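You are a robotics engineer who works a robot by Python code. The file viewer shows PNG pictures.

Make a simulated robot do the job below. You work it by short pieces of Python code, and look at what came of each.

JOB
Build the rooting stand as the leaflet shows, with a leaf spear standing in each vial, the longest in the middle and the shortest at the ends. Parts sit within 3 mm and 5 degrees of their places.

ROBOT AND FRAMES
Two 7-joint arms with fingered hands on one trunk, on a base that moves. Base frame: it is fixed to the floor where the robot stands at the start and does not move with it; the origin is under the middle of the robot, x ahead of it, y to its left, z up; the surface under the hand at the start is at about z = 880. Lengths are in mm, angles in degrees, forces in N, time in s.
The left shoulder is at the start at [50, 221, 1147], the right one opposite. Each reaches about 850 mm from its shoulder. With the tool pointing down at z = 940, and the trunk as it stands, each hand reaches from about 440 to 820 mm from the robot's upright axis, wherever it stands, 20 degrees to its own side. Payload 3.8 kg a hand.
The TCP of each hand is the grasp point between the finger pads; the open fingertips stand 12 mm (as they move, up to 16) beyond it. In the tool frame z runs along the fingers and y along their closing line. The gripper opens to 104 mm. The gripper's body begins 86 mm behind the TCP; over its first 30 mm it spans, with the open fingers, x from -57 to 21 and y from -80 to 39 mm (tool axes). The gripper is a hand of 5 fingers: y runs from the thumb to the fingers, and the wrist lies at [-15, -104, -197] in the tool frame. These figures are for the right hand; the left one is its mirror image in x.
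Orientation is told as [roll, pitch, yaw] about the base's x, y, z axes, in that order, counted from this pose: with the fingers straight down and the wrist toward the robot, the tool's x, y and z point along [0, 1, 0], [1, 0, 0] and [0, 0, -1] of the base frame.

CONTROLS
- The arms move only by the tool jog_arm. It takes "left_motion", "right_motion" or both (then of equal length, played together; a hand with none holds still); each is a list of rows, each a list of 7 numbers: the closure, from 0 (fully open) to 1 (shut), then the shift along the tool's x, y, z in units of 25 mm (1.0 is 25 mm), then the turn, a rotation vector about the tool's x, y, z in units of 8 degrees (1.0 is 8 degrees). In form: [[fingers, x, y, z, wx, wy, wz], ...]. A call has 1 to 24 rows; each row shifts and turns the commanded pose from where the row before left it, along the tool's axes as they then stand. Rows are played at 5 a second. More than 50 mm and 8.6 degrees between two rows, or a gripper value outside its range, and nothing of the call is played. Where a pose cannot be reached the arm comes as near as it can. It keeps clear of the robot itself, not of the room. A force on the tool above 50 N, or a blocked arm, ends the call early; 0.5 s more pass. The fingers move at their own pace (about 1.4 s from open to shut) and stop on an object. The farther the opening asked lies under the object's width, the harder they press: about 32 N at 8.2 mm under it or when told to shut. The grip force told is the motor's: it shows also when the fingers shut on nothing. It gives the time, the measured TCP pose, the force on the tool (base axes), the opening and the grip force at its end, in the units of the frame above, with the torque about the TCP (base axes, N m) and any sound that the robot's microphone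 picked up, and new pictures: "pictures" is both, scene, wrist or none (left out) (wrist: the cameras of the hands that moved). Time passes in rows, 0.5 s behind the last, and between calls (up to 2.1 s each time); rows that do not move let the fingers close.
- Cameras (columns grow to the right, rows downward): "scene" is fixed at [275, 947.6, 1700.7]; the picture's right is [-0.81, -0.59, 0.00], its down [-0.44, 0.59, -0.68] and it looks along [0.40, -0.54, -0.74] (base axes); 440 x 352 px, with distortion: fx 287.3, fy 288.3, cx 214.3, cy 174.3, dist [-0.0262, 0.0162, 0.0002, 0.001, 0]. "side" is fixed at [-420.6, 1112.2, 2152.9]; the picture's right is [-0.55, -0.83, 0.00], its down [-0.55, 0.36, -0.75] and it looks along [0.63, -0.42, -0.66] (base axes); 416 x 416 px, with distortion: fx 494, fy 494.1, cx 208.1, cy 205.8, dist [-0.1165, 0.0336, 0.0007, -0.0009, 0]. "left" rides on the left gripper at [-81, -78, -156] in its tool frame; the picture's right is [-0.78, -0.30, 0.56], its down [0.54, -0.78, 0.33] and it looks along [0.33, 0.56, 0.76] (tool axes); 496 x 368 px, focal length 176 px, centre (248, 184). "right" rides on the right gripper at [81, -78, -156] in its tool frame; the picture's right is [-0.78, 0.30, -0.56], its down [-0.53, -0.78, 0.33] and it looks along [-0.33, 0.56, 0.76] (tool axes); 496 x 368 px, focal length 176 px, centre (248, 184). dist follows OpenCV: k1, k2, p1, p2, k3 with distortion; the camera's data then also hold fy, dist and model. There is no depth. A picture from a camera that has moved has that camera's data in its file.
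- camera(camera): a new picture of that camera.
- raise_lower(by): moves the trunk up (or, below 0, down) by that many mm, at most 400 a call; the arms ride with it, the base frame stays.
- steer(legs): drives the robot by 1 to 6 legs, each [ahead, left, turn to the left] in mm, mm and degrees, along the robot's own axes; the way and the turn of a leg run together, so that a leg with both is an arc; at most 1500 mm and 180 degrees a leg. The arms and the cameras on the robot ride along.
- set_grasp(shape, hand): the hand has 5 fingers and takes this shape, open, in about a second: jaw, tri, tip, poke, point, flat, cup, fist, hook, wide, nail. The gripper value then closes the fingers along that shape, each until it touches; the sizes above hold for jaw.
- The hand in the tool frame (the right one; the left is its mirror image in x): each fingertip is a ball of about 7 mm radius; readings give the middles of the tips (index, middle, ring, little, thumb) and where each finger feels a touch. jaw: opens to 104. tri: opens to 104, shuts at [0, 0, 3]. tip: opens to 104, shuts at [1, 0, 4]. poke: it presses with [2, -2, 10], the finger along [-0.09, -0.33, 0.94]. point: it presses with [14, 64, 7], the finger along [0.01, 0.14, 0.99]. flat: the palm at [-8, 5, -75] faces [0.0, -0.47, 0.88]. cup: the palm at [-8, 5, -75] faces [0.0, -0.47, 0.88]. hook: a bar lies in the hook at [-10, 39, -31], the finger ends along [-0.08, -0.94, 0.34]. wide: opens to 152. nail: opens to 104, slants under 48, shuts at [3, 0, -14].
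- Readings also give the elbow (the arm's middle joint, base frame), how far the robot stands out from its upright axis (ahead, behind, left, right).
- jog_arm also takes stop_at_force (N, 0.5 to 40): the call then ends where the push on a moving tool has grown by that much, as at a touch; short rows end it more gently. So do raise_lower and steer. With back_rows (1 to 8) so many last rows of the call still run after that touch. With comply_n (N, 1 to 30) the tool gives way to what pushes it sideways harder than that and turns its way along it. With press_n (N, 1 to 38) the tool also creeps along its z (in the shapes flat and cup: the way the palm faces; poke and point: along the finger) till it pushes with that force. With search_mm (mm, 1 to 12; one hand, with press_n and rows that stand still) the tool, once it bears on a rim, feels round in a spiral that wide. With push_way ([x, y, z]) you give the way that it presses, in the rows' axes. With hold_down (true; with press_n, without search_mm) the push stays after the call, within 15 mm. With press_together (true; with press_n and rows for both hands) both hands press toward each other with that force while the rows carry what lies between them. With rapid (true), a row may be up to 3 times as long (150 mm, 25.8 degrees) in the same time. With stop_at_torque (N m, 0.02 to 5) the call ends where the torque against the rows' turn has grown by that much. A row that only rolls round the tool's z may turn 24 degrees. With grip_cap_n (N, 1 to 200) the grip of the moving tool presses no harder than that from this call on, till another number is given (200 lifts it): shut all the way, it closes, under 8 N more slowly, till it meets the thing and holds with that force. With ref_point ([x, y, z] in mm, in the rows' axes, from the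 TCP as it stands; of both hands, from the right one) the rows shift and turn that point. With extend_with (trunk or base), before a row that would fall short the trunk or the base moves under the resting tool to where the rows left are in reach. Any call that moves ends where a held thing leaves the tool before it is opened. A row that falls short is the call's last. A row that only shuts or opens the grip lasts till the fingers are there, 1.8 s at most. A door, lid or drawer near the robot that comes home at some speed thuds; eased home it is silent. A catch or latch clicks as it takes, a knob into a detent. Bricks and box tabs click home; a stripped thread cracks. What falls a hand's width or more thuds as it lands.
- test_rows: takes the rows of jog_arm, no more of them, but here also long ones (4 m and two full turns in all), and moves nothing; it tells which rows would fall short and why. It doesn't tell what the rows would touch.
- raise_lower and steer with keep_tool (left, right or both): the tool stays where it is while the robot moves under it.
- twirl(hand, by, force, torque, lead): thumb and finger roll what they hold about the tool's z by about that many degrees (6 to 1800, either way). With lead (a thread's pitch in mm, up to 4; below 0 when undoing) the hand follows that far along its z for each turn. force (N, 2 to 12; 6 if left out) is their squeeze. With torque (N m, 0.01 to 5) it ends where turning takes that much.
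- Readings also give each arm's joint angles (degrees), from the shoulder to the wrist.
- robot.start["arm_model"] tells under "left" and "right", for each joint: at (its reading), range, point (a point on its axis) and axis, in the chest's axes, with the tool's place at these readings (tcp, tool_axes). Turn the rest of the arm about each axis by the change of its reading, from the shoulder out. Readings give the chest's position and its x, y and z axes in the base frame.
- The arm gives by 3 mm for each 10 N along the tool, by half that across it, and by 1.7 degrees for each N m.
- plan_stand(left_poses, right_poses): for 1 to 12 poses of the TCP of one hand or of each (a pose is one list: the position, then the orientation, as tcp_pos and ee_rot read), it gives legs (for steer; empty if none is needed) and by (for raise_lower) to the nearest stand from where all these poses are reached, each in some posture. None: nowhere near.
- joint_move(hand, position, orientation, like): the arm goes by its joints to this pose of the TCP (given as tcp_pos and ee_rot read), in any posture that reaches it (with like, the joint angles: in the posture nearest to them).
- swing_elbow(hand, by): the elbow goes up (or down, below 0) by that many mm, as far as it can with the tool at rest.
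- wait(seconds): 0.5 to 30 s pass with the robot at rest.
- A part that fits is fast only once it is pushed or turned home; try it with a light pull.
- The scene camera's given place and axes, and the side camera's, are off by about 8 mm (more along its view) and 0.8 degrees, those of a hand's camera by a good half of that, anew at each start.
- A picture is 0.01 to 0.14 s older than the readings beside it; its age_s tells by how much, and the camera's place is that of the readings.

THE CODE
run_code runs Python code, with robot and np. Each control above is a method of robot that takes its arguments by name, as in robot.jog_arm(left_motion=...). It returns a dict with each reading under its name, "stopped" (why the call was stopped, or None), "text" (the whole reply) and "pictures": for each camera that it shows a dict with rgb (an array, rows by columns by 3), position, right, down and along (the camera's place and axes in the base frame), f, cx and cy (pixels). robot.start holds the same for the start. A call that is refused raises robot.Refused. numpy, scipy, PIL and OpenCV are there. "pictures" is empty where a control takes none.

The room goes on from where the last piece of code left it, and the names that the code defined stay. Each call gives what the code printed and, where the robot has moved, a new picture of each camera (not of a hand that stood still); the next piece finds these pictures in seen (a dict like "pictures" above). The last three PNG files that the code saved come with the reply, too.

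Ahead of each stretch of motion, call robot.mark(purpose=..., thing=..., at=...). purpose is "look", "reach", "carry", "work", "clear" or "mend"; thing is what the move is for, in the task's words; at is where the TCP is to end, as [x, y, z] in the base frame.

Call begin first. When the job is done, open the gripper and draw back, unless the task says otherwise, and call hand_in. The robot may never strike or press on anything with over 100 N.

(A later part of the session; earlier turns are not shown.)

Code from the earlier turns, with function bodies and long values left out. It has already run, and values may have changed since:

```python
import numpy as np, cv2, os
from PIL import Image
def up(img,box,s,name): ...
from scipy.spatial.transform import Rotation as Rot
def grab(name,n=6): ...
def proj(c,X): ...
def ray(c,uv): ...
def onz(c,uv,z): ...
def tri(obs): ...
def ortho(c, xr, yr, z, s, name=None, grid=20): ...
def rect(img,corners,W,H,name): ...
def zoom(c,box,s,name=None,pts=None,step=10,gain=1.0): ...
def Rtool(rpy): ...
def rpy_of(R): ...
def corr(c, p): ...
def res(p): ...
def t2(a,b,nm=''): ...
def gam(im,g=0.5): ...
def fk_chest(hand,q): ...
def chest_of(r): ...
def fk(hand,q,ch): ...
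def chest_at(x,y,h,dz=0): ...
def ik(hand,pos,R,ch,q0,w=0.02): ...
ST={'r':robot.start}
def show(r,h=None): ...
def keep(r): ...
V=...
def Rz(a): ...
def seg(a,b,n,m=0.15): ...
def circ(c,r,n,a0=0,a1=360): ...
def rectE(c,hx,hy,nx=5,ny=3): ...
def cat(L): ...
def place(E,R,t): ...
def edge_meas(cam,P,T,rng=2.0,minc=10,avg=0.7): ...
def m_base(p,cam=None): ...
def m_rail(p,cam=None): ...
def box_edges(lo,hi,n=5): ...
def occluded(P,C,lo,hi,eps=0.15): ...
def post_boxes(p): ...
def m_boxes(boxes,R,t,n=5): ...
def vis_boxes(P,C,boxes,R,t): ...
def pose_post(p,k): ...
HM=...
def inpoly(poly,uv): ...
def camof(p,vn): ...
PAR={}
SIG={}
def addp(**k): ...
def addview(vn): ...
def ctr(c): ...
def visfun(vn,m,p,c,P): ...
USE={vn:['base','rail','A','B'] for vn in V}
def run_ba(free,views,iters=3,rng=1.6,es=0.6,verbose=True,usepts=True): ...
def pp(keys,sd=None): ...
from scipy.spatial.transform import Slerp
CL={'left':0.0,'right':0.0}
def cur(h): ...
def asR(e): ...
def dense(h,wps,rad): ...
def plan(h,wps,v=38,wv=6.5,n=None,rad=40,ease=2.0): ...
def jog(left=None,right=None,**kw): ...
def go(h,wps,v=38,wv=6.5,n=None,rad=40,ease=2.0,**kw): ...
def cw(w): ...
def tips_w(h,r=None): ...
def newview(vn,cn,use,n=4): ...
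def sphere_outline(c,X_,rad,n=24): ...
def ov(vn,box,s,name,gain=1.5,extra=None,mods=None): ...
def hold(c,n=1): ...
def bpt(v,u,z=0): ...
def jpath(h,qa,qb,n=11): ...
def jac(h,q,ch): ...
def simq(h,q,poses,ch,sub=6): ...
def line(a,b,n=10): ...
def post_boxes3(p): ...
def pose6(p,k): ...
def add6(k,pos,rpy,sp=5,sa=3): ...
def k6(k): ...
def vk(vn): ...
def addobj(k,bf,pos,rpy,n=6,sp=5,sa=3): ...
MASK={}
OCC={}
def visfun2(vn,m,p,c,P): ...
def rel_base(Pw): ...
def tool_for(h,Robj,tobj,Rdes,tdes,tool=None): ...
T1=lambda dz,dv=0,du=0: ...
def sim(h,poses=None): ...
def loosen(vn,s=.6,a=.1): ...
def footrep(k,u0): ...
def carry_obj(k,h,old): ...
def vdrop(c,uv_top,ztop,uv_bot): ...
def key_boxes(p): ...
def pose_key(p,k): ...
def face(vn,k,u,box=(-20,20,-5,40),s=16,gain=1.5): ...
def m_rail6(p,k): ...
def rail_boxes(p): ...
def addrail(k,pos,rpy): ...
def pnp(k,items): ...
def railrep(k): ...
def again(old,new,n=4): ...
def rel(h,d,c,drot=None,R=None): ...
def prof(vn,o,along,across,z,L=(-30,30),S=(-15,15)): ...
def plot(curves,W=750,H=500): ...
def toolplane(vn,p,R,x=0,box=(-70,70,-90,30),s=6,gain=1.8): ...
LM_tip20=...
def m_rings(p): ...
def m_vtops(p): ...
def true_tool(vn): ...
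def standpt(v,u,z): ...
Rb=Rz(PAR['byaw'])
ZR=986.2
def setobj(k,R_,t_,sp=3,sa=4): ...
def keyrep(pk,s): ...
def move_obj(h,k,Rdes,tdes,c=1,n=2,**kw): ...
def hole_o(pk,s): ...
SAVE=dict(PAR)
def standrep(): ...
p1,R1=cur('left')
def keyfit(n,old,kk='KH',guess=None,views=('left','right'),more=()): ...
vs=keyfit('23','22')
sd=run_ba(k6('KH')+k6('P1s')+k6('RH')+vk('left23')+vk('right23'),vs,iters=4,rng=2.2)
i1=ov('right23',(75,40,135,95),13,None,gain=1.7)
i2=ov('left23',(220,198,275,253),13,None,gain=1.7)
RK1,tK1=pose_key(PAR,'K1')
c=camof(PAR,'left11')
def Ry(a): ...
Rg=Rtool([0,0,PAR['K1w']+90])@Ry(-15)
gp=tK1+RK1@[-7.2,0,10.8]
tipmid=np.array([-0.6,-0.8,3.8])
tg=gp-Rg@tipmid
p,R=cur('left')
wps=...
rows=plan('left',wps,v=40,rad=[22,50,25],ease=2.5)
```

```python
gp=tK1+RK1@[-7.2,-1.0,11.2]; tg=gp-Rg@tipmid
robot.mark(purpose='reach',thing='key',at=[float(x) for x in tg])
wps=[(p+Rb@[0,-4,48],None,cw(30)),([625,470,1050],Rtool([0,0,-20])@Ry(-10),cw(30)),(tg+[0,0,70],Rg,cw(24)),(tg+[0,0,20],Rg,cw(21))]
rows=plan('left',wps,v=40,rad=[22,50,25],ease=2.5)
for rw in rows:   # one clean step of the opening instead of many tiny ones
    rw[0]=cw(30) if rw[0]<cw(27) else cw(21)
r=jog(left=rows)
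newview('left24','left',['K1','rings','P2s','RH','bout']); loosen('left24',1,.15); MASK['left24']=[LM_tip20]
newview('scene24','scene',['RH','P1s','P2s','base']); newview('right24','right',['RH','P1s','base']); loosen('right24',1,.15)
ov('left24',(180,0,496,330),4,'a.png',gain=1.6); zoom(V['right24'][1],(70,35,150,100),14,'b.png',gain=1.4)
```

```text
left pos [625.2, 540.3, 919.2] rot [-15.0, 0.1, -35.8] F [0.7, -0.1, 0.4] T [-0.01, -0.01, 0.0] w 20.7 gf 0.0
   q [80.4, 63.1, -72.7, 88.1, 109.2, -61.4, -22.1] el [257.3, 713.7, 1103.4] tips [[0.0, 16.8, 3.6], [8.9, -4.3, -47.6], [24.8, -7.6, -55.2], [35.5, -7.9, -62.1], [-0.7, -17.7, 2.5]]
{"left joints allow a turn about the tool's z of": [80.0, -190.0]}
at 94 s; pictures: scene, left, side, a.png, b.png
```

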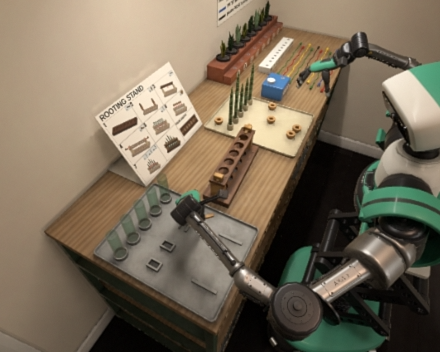

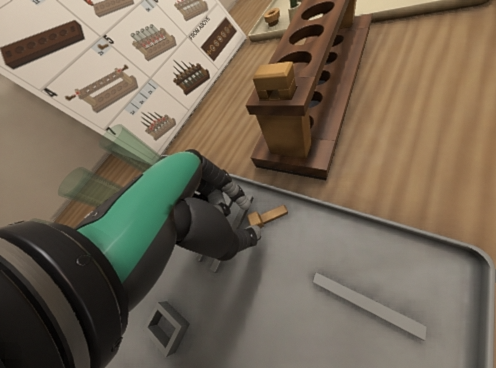

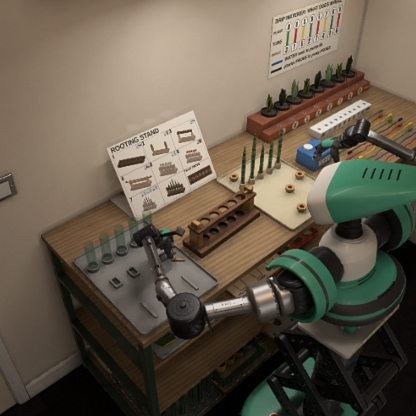

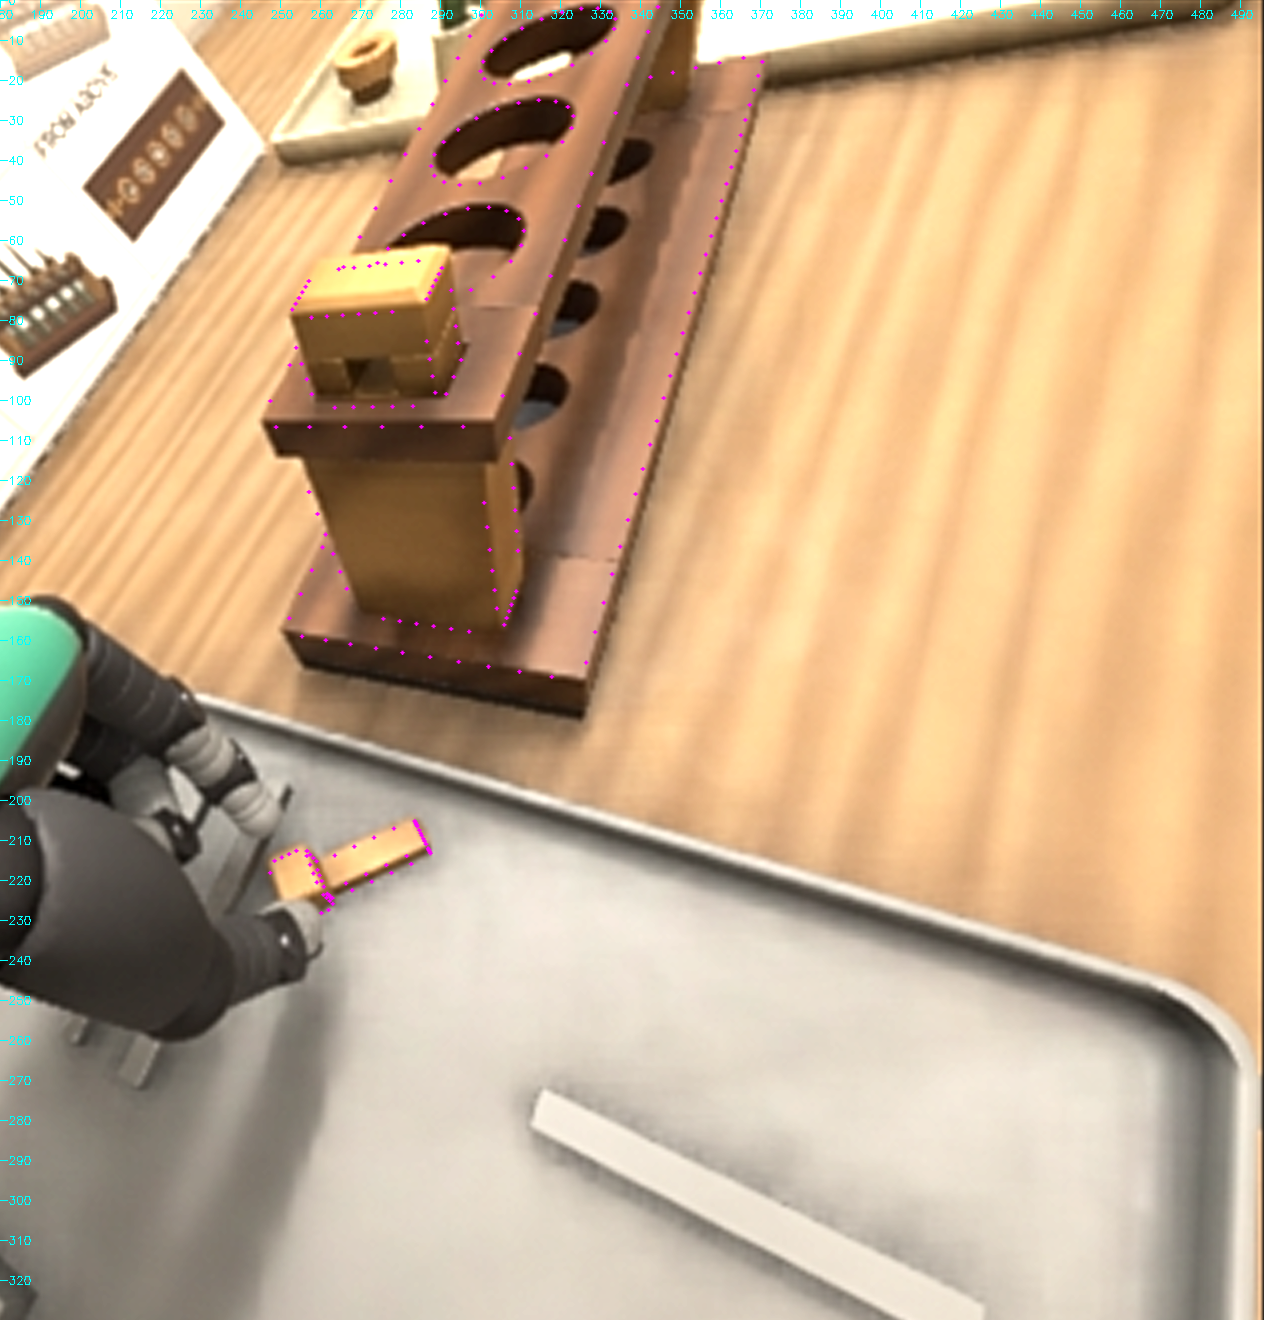

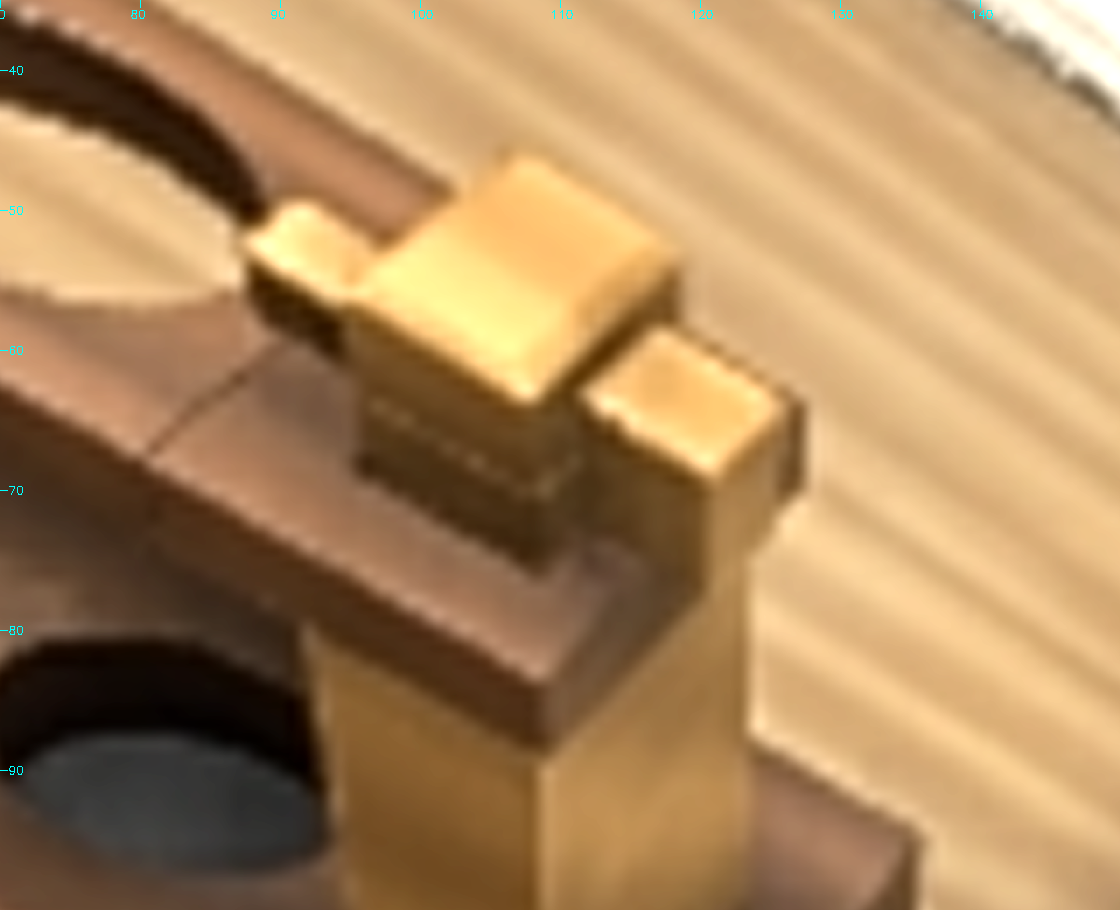

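```python
for k in ['P1s','P2s','RH']:
    for a in k6(k): PAR[a]=SAVE[a]; SIG[a]=(SAVE[a],1.5)
addobj('KR',key_boxes,hole_o('P1s',-1)+Rb@[0,-0.5,0.3],[0,0,PAR['byaw']+90],n=6,sp=2,sa=3); SIG['KRz']=(ZR+0.3,0.4)
USE['left24']=['K1','P2s','RH','base','bout']; USE['right24']=['RH','P1s','base','KR','bout']; USE['scene24']=['RH','P1s','P2s','base','KR','bout']; MASK['scene24']=[[(170,185),(208,185),(208,230),(170,230)]]
newview('side24','side',['RH','P1s','P2s','base','KR','bout'])
fr=k6('P1s')+k6('P2s')+k6('RH')+k6('KR')+vk('left24')+vk('right24')+['bhw','bhl','th','rl']
sd=run_ba(fr,['left24','right24','scene24','side24'],iters=4,rng=2.5); pp(fr,sd); standrep()
setobj('KH',*pose6(PAR,'KR')); keyrep('P1s',-1)
tp,tR=true_tool('left24'); tt=tp+np.array(ST['r']['left_fingertips'])[[0,4]]@tR.T; print('tips in key frame',(tt-tK1)@RK1)
i1=ov('left24',(240,55,320,125),11,None,gain=1.6); i2=face('left24','P2s',8,s=17,gain=1.8); Image.fromarray(np.hstack([i1[:765],i2[:765]])).save('a.png')
```

```text
left24 K1 56 med|r| px 0.41; left24 P2s 56 med|r| px 0.14; left24 RH 84 med|r| px 0.15; left24 base 42 med|r| px 0.14; left24 bout 45 med|r| px 0.1; right24 RH 63 med|r| px 0.12; right24 P1s 62 med|r| px 0.16; right24 base 47 med|r| px 0.12; right24 KR 62 med|r| px 0.16; right24 bout 23 med|r| px 0.09; scene24 RH 169 med|r| px 0.16; scene24 P1s 52 med|r| px 0.14; scene24 P2s 57 med|r| px 0.16; scene24 base 30 med|r| px 0.1; scene24 KR 44 med|r| px 0.28; scene24 bout 41 med|r| px 0.09; side24 RH 162 med|r| px 0.12; side24 P1s 49 med|r| px 0.11; side24 P2s 57 med|r| px 0.16; side24 base 92 med|r| px 0.16; side24 KR 53 med|r| px 0.32; side24 bout 46 med|r| px 0.1; 
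P1sx=688.93±0.28, P1sy=168.92±0.25, P1sz=973.42±0.74, P1sr=0.32±0.26, P1sp=-0.13±0.39, P1sw=11.68±0.53, P2sx=633.74±0.38, P2sy=438.58±0.42, P2sz=973.58±0.81, P2sr=0.10±0.43, P2sp=-0.09±0.25, P2sw=10.71±0.58, RHx=661.00±0.16, RHy=303.92±0.21, RHz=986.37±0.18, RHr=0.04±0.12, RHp=0.45±0.29, RHw=11.62±0.10, KRx=691.46±0.41, KRy=160.46±0.30, KRz=986.62±0.30, KRr=-0.95±1.55, KRp=0.87±0.56, KRw=100.49±0.70, left24_0=-0.23±0.35, left24_1=0.19±0.34, left24_2=0.23±0.37, left24_3=-0.12±0.08, left24_4=0.06±0.09, left24_5=-0.04±0.05, right24_0=-0.10±0.64, right24_1=-0.38±0.67, right24_2=-0.33±0.74, right24_3=0.05±0.10, right24_4=-0.12±0.09, right24_5=-0.05±0.09, bhw=49.66±0.15, bhl=159.65±0.23, th=33.72±0.77, rl=152.46±0.32
P1s foot [0.04 0.63 0.04] shoulder [-0.12  0.24  0.04] lean deg [-0.13 -0.32]
P2s foot [-0.05 -0.09  0.2 ] shoulder [-0.16 -0.21  0.2 ] lean deg [-0.09 -0.1 ]
rail [-0.44  0.25 81.67] [0.04, 0.45, 11.62]
tip [ 1.39 31.68 -0.07] head [ 0.78 -0.8   0.42] dir [ 0.02  1.   -0.02] up [-0.02  0.02  1.  ]
tips in key frame [[ -6.56  15.61  30.18]
 [ -6.23 -18.88  31.57]]
at 94 s; pictures: a.png
```

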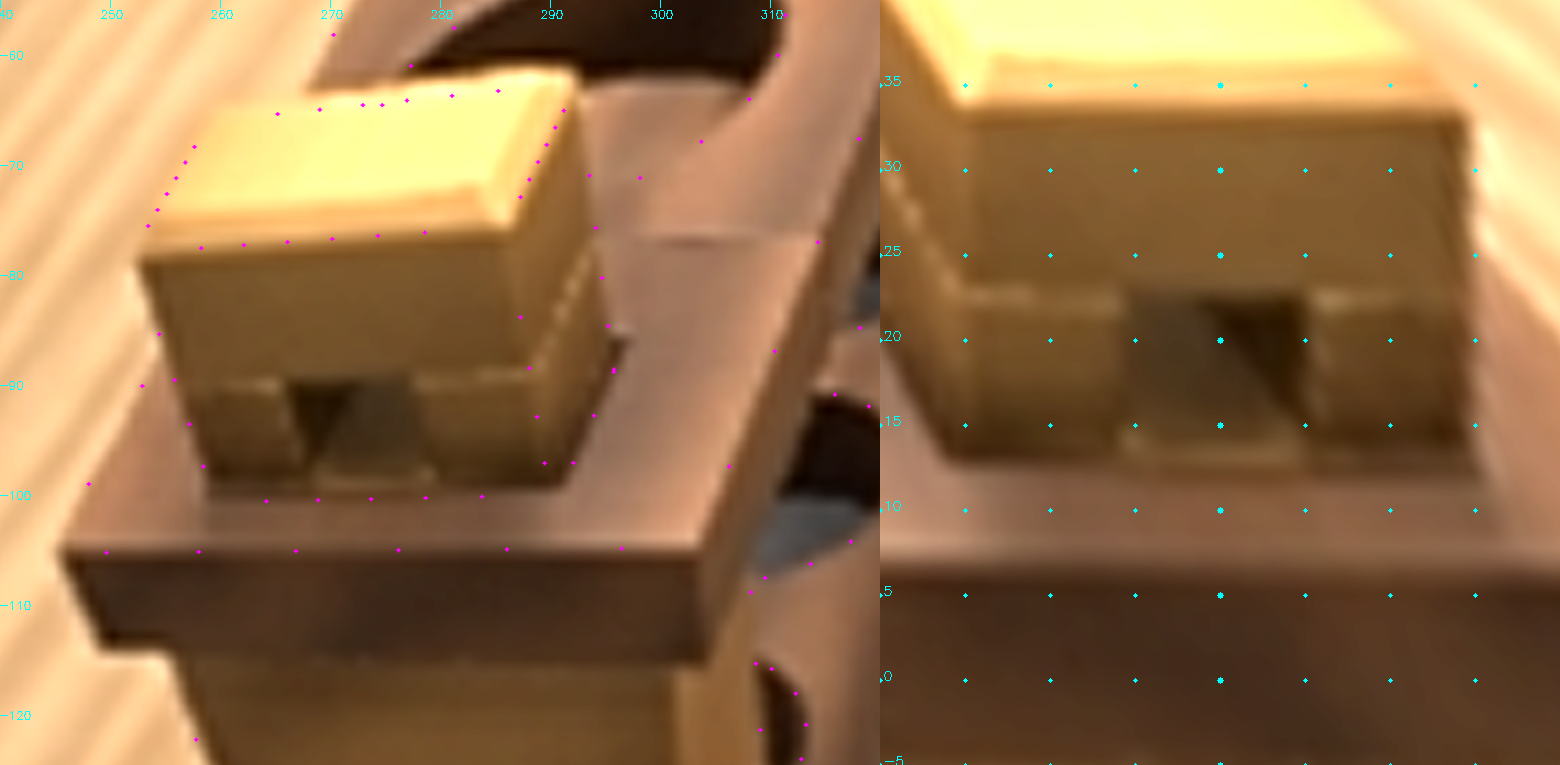

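```python
c=CL['left']
rows=[rel('left',RK1@[-0.4,0.3,-5],c),rel('left',RK1@[-0.4,0.3,-6],c),rel('left',[0,0,-5],c),rel('left',[0,0,-3.7],c)]
r=jog(left=rows,stop_at_force=4)
if not r['stopped']: r=jog(left=hold(1),grip_cap_n=18)
newview('left25','left',['P2s','RH','base','bout']); loosen('left25',1,.15); 
LM_key1=[(0,215),(85,220),(120,175),(170,148),(200,148),(232,165),(251,197),(252,206),(244,207),(238,211),(228,208),(233,226),(243,225),(250,220),(259,220),(262,232),(256,239),(241,247),(228,259),(210,256),(175,250),(125,310),(120,368),(0,368)]; MASK['left25']=[LM_key1]
sd=run_ba(vk('left25'),['left25'],iters=3,rng=2.5)
setobj('KH',RK1,tK1,2,4); SIG['KHz']=(PAR['tz'],0.3); SIG['KHr']=(0,1); SIG['KHp']=(0,.5); USE['left25']+=['KH']
sd=run_ba(k6('KH'),['left25'],iters=4,rng=2.5); pp(k6('KH'),sd)
tp,tR=true_tool('left25'); Rk,tk=pose6(PAR,'KH'); KREL=(tR.T@Rk,tR.T@(tk-tp)); print(tp,KREL[1]); TIP0=np.array(ST['r']['left_fingertips'])[[0,4]]
ov('left25',(220,185,295,245),15,'a.png',gain=1.6)
```

```text
left pos [627.3, 540.2, 902.7] rot [-14.9, 0.0, -35.8] F [-1.5, -0.8, 2.8] T [-0.03, -0.05, -0.01] w 21.2 gf 0.0
   q [78.4, 62.4, -72.9, 87.0, 109.0, -59.6, -23.6] el [257.0, 715.0, 1097.9] tips [[-1.3, 15.7, 3.7], [8.9, -4.3, -47.6], [24.8, -7.6, -55.2], [35.5, -7.9, -62.1], [-0.7, -17.7, 2.5]]
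{'left_touch': [[4.9, 21.1, 7.4], None, None, None, None], "left joints allow a turn about the tool's z of": [80.0, -190.0]}
left pos [628.9, 541.5, 900.4] rot [-14.9, 0.1, -35.8] F [0.5, -0.2, -0.2] T [0.01, -0.03, -0.02] w 11.4 gf 8.1
   q [78.3, 62.4, -73.0, 87.0, 108.9, -59.6, -23.6] el [257.0, 715.0, 1097.9] tips [[-1.3, 13.2, 3.4], [8.1, -3.0, -54.0], [24.6, -7.0, -60.8], [35.7, -6.6, -66.9], [0.6, -13.2, 3.3]]
{'left_mean force': [-0.06, -0.3, 1.04], 'left_touch': [[0.6, 7.6, 4.6], None, None, None, [0.0, -7.7, 3.3]], 'right_mean force': [0.18, 0.04, 0.16], "left joints allow a turn about the tool's z of": [80.0, -190.0]}
left25 P2s 52 med|r| px 0.2; left25 RH 56 med|r| px 0.14; left25 base 52 med|r| px 0.15; left25 bout 43 med|r| px 0.11; 
left25 P2s 52 med|r| px 0.2; left25 RH 56 med|r| px 0.14; left25 base 52 med|r| px 0.15; left25 bout 43 med|r| px 0.11; left25 KH 96 med|r| px 0.24; 
KHx=621.50±0.24, KHy=533.87±0.17, KHz=885.11±0.29, KHr=-0.02±0.86, KHp=-0.09±0.46, KHw=-127.42±0.65
[629.02 541.99 900.71] [-6.61 -1.29 17.91]
at 97 s; pictures: scene, left, side, a.png
```

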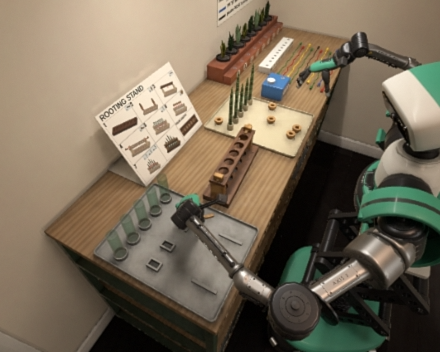

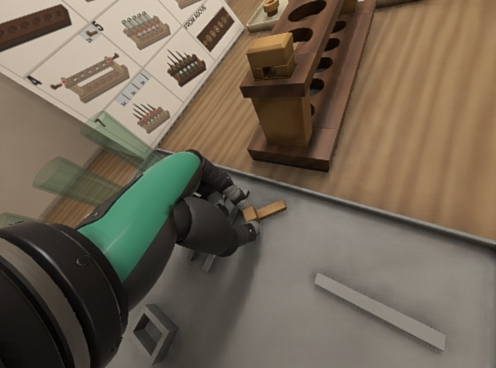

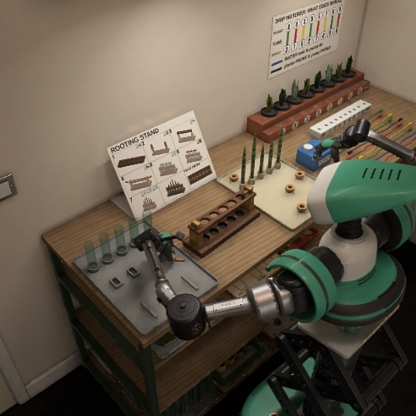

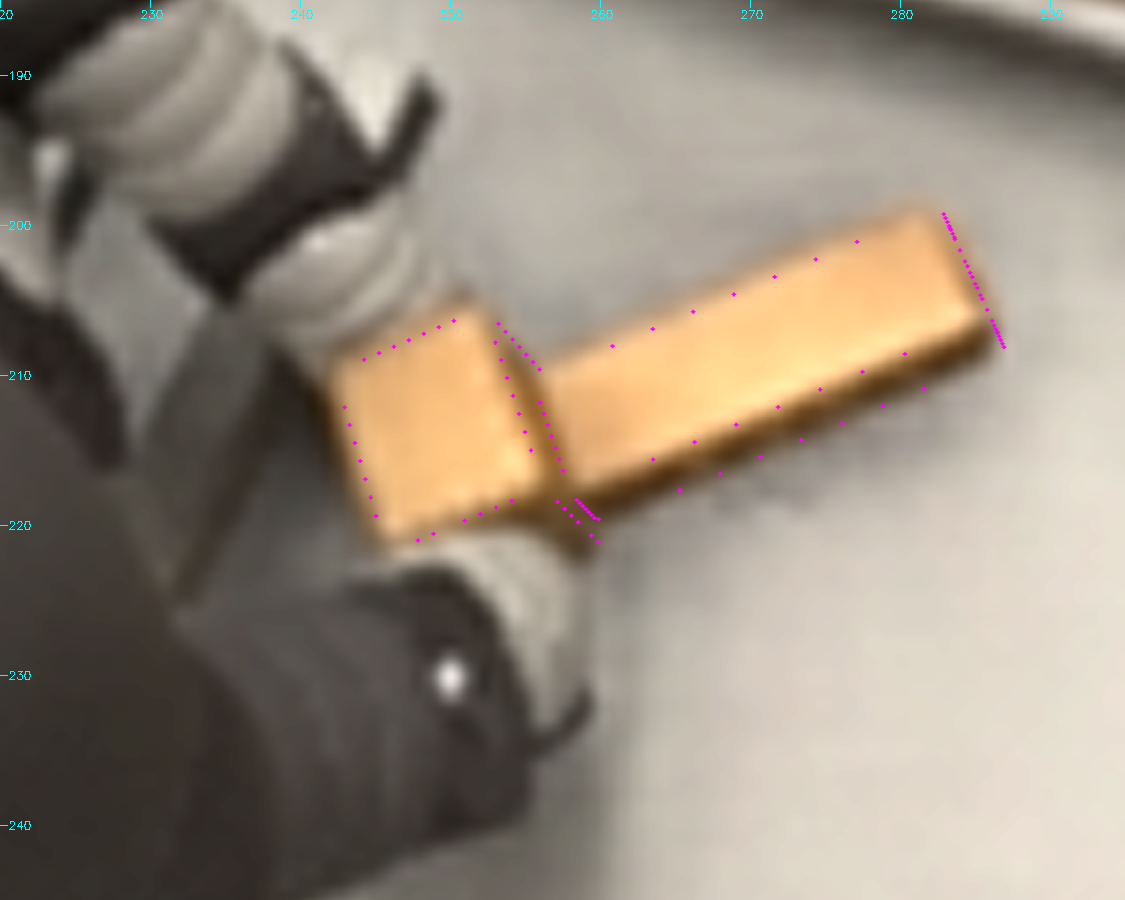

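```python
Rdes=Rz(PAR['byaw']-90); tipd=hole_o('P2s',1)+Rb@[-0.3,8,3.0]
pa,Ra=tool_for('left',Rk,tk,Rdes,tipd-Rdes@[PAR['sl'],0,0],tool=(tp,tR)); print(pa,rpy_of(Ra))
p,R=cur('left'); dd=p-tp
robot.mark(purpose='carry',thing='key',at=[float(x) for x in pa+Rb@[0,-40,-1]])
Rm=Slerp([0,1],Rot.from_matrix([R,Ra]))(0.15).as_matrix()
rows=plan('left',[(p+[0,0,35],Rm,1),(pa+dd+Rb@[0,28,3],Ra,1),(pa+dd,Ra,1)],v=25,wv=7,rad=[15,18],ease=1.5); print(len(rows)); sim('left')
r=jog(left=rows)
p,R=cur('left'); dt=(np.array(r['left_fingertips'])[[0,4]]-TIP0).mean(0); setobj('KH',R@KREL[0],p+R@(KREL[1]+dt),2,3)
newview('left26','left',['P2s','RH','base','bout','KH']); loosen('left26',1,.15); MASK['left26']=[LM_key1]; OCC['left26']=['P1s','KR']
newview('scene26','scene',['RH','P2s','bout','KH'],6); newview('side26','side',['RH','P2s','bout','KH'],6)
ov('left26',(220,160,340,260),11,'a.png',gain=1.6)
i1=zoom(V['scene26'][1],(185,155,240,215),13,None,gain=1.3); i2=zoom(V['side26'][1],(160,200,215,260),13,None,gain=1.5); Image.fromarray(np.hstack([i1,i2])).save('b.png')
```

```text
[ 622.54  497.   1004.82] [-14.81   0.1   13.03]
11
q end [ 91.  67. -75. 116.  69. -67.  61.] min [ 79.  63. -75.  88.  69. -67. -21.] max [ 91.  72. -73. 116. 108. -56.  61.]
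left pos [620.7, 497.0, 1004.5] rot [-14.7, 0.5, 13.2] F [-0.9, 0.5, 0.3] T [-0.02, 0.0, 0.0] w 11.3 gf 7.6
   q [91.7, 67.3, -74.6, 116.1, 68.9, -67.5, 61.4] el [240.6, 719.9, 1135.3] tips [[-1.3, 13.2, 3.4], [8.2, -2.0, -59.2], [25.2, -4.9, -66.5], [36.9, -5.7, -71.0], [0.6, -13.2, 3.3]]
{'left_touch': [[-1.9, 8.2, 4.0], None, None, None, [-0.2, -8.5, 2.7]], "left joints allow a turn about the tool's z of": [200.0, -150.0]}
at 99 s; pictures: scene, left, side, a.png, b.png
```

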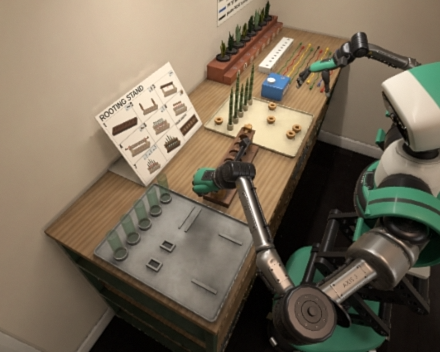

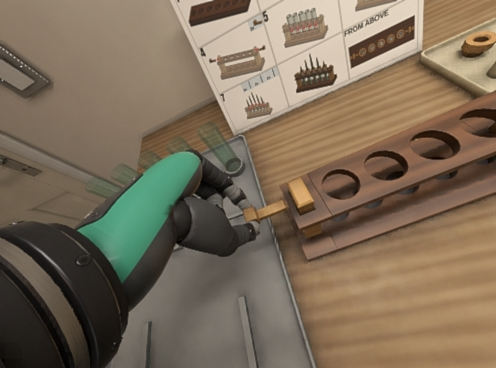

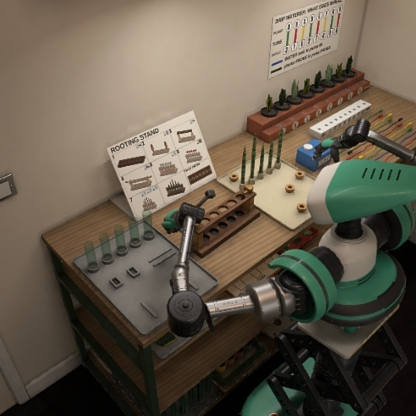

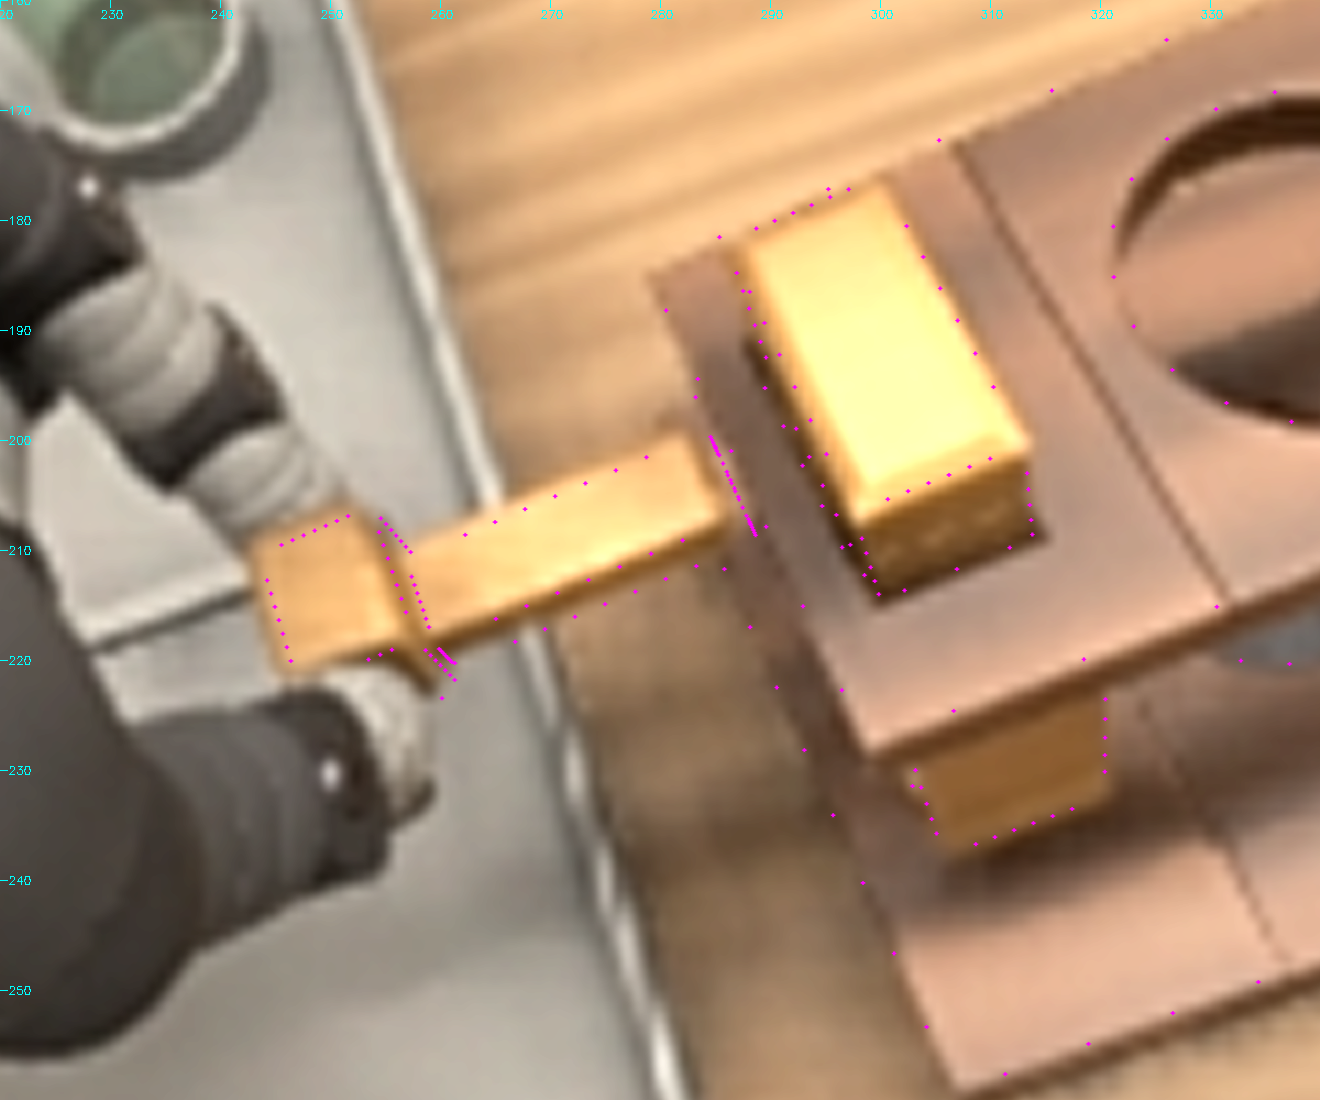

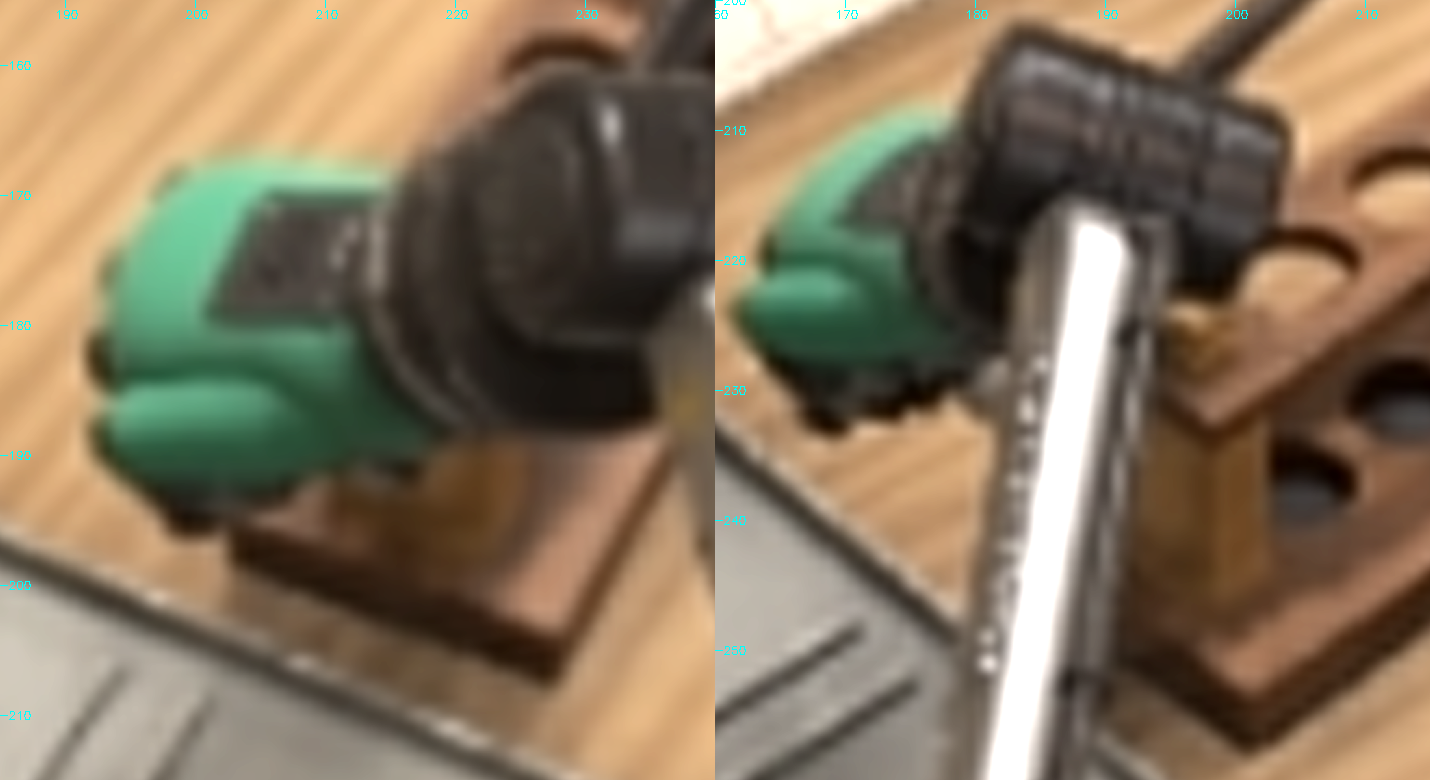

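```python
USE['left26']=['P2s','RH','base','bout','rings']; MASK['left26']=[LM_key1,[(236,200),(288,193),(292,212),(245,228)]]
sd=run_ba(vk('left26'),['left26'],iters=4,rng=2.0); pp(vk('left26'),sd)
tp,tR=true_tool('left26'); print(tp,rpy_of(tR)); setobj('KH',tR@KREL[0],tp+tR@KREL[1],.3,.5); keyrep('P2s',1)
MASK['left26']=[LM_key1]; USE['left26']=['KH']; sd=run_ba(k6('KH'),['left26'],iters=2,rng=1.5); keyrep('P2s',1)
ov('left26',(220,130,420,270),7,'a.png',gain=1.6,mods=['P2s','RH','base','bout','KH'])
```

```text
left26 P2s 57 med|r| px 0.29; left26 RH 113 med|r| px 0.11; left26 base 22 med|r| px 0.21; left26 bout 27 med|r| px 0.11; left26 rings 11 med|r| px 0.06; 
left26_0=0.12±0.26, left26_1=-0.68±0.32, left26_2=-0.25±0.31, left26_3=-0.00±0.08, left26_4=-0.11±0.08, left26_5=0.01±0.05
[ 621.28  497.28 1005.09] [-14.61   0.46  13.25]
tip [-1.42  8.58  3.13] head [-1.54 41.07  3.24] dir [ 0. -1. -0.] up [ 0.01 -0.    1.  ]
left26 KH 100 med|r| px 0.32; 
tip [-0.98  8.74  3.5 ] head [-1.18 41.23  3.47] dir [ 0.01 -1.    0.  ] up [0.01 0.   1.  ]
at 99 s; pictures: a.png
```

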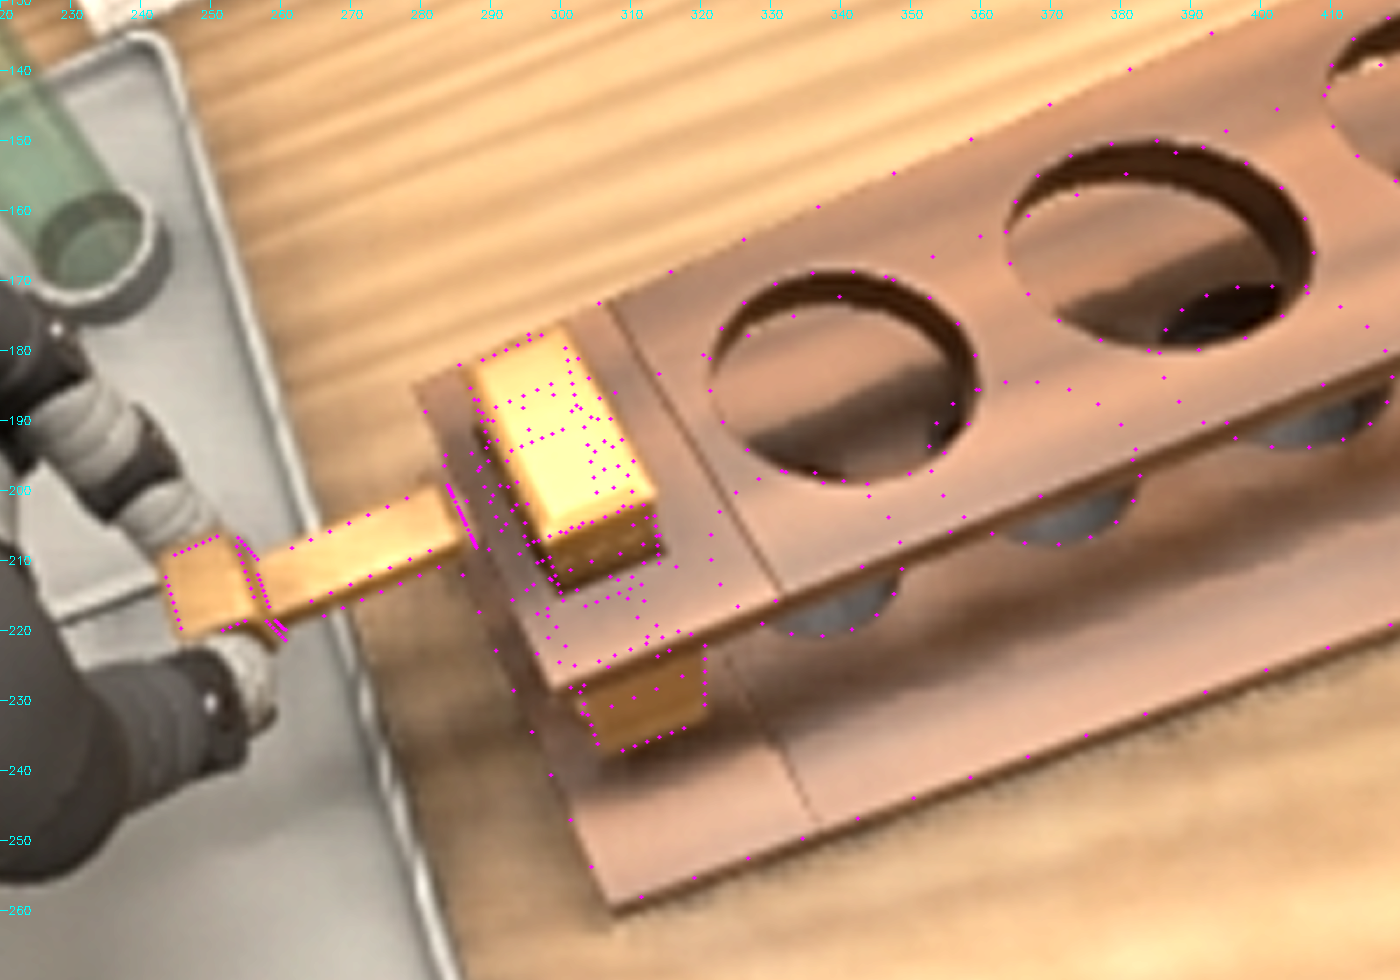

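```python
robot.mark(purpose='work',thing='key',at=[float(x) for x in cur('left')[0]+Rb@[1,-41,-1.7]])
rows=[rel('left',Rb@[0.6,-2.5,-1.1],1),rel('left',Rb@[0.35,-2.5,-0.6],1)]+[rel('left',Rb@[0,-1.7,0],1)]*5
p1,R1=cur('left'); r=jog(left=rows,stop_at_force=2.5); print(Rb.T@(cur('left')[0]-p1))
c=grab('left',4); zoom(c,(230,170,340,260),11,'a.png',gain=1.4); c=grab('right',4); zoom(c,(70,35,150,100),10,'b.png',gain=1.4)
```

```text
left pos [624.5, 482.9, 1002.4] rot [-14.7, 0.5, 13.2] F [-0.1, -0.6, 0.2] T [0.02, 0.0, 0.01] w 11.3 gf 7.9
   q [91.7, 65.0, -74.6, 115.9, 67.7, -68.4, 63.3] el [247.8, 720.1, 1134.4] tips [[-1.3, 13.2, 3.4], [8.2, -2.0, -59.2], [25.2, -4.9, -66.5], [36.9, -5.7, -71.0], [0.6, -13.2, 3.3]]
{'left_touch': [[-1.8, 8.1, 4.0], None, None, None, [0.3, -8.3, 4.0]], "left joints allow a turn about the tool's z of": [200.0, -150.0]}
[  0.9  -14.58  -2.1 ]
at 101 s; pictures: scene, left, side, a.png, b.png
```

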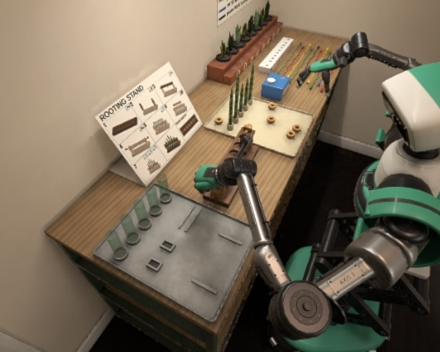

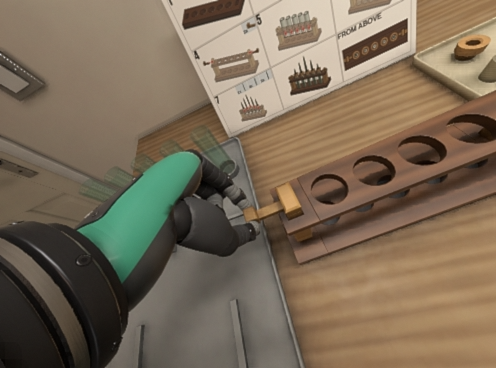

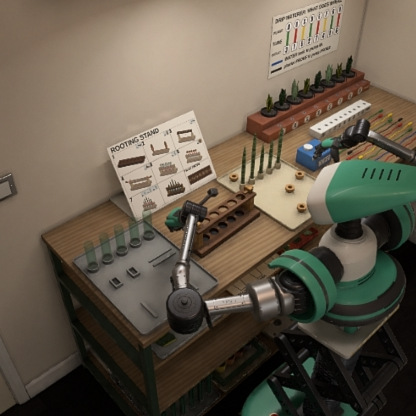

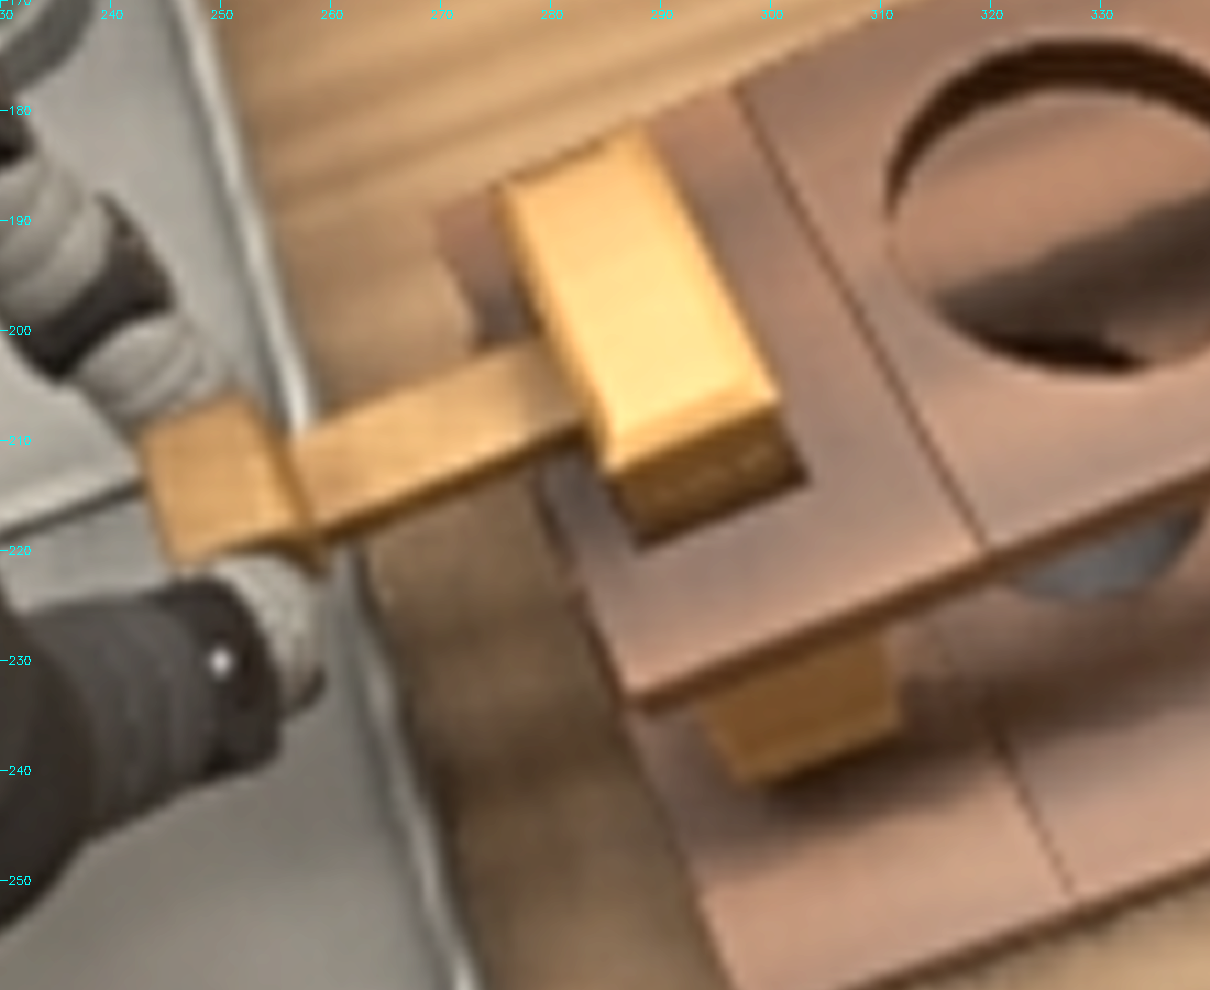

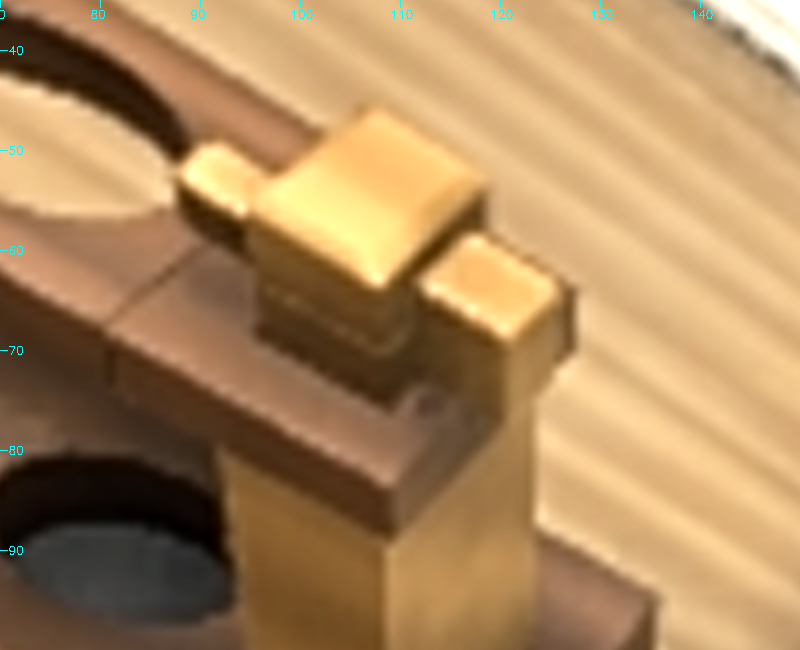

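```python
rows=[rel('left',Rb@[0.03,-4.0,0],1)]*6+[rel('left',Rb@[0,-2.2,0],1),rel('left',Rb@[0,-1.3,0],1),rel('left',Rb@[0,-1.0,0],1)]+hold(1,3)
p1,R1=cur('left'); r=jog(left=rows,stop_at_force=2.5); print(Rb.T@(cur('left')[0]-p1))
c=grab('left',4); zoom(c,(225,180,315,255),13,'a.png',gain=1.4); c=grab('right',4); zoom(c,(70,35,150,100),10,'b.png',gain=1.4)
```

```text
left pos [630.4, 455.0, 1003.4] rot [-14.7, 0.5, 13.1] F [-0.1, -0.5, -0.2] T [0.02, 0.03, 0.0] w 11.4 gf 8.1
   q [91.7, 60.5, -74.7, 115.5, 65.3, -70.4, 67.0] el [272.6, 710.1, 1131.0] tips [[0.6, 13.0, 4.3], [8.2, -2.0, -59.2], [25.2, -4.9, -66.5], [36.9, -5.7, -71.0], [-1.0, -13.0, 3.2]]
{'left_mean force': [-0.57, 0.1, 0.19], 'left_touch': [[0.0, 8.7, 3.6], None, None, None, [-1.4, -6.9, 2.7]], 'right_mean force': [0.04, -0.09, 0.25], "left joints allow a turn about the tool's z of": [200.0, -150.0]}
[  0.19 -28.52   1.  ]
at 104 s; pictures: scene, left, side, a.png, b.png
```

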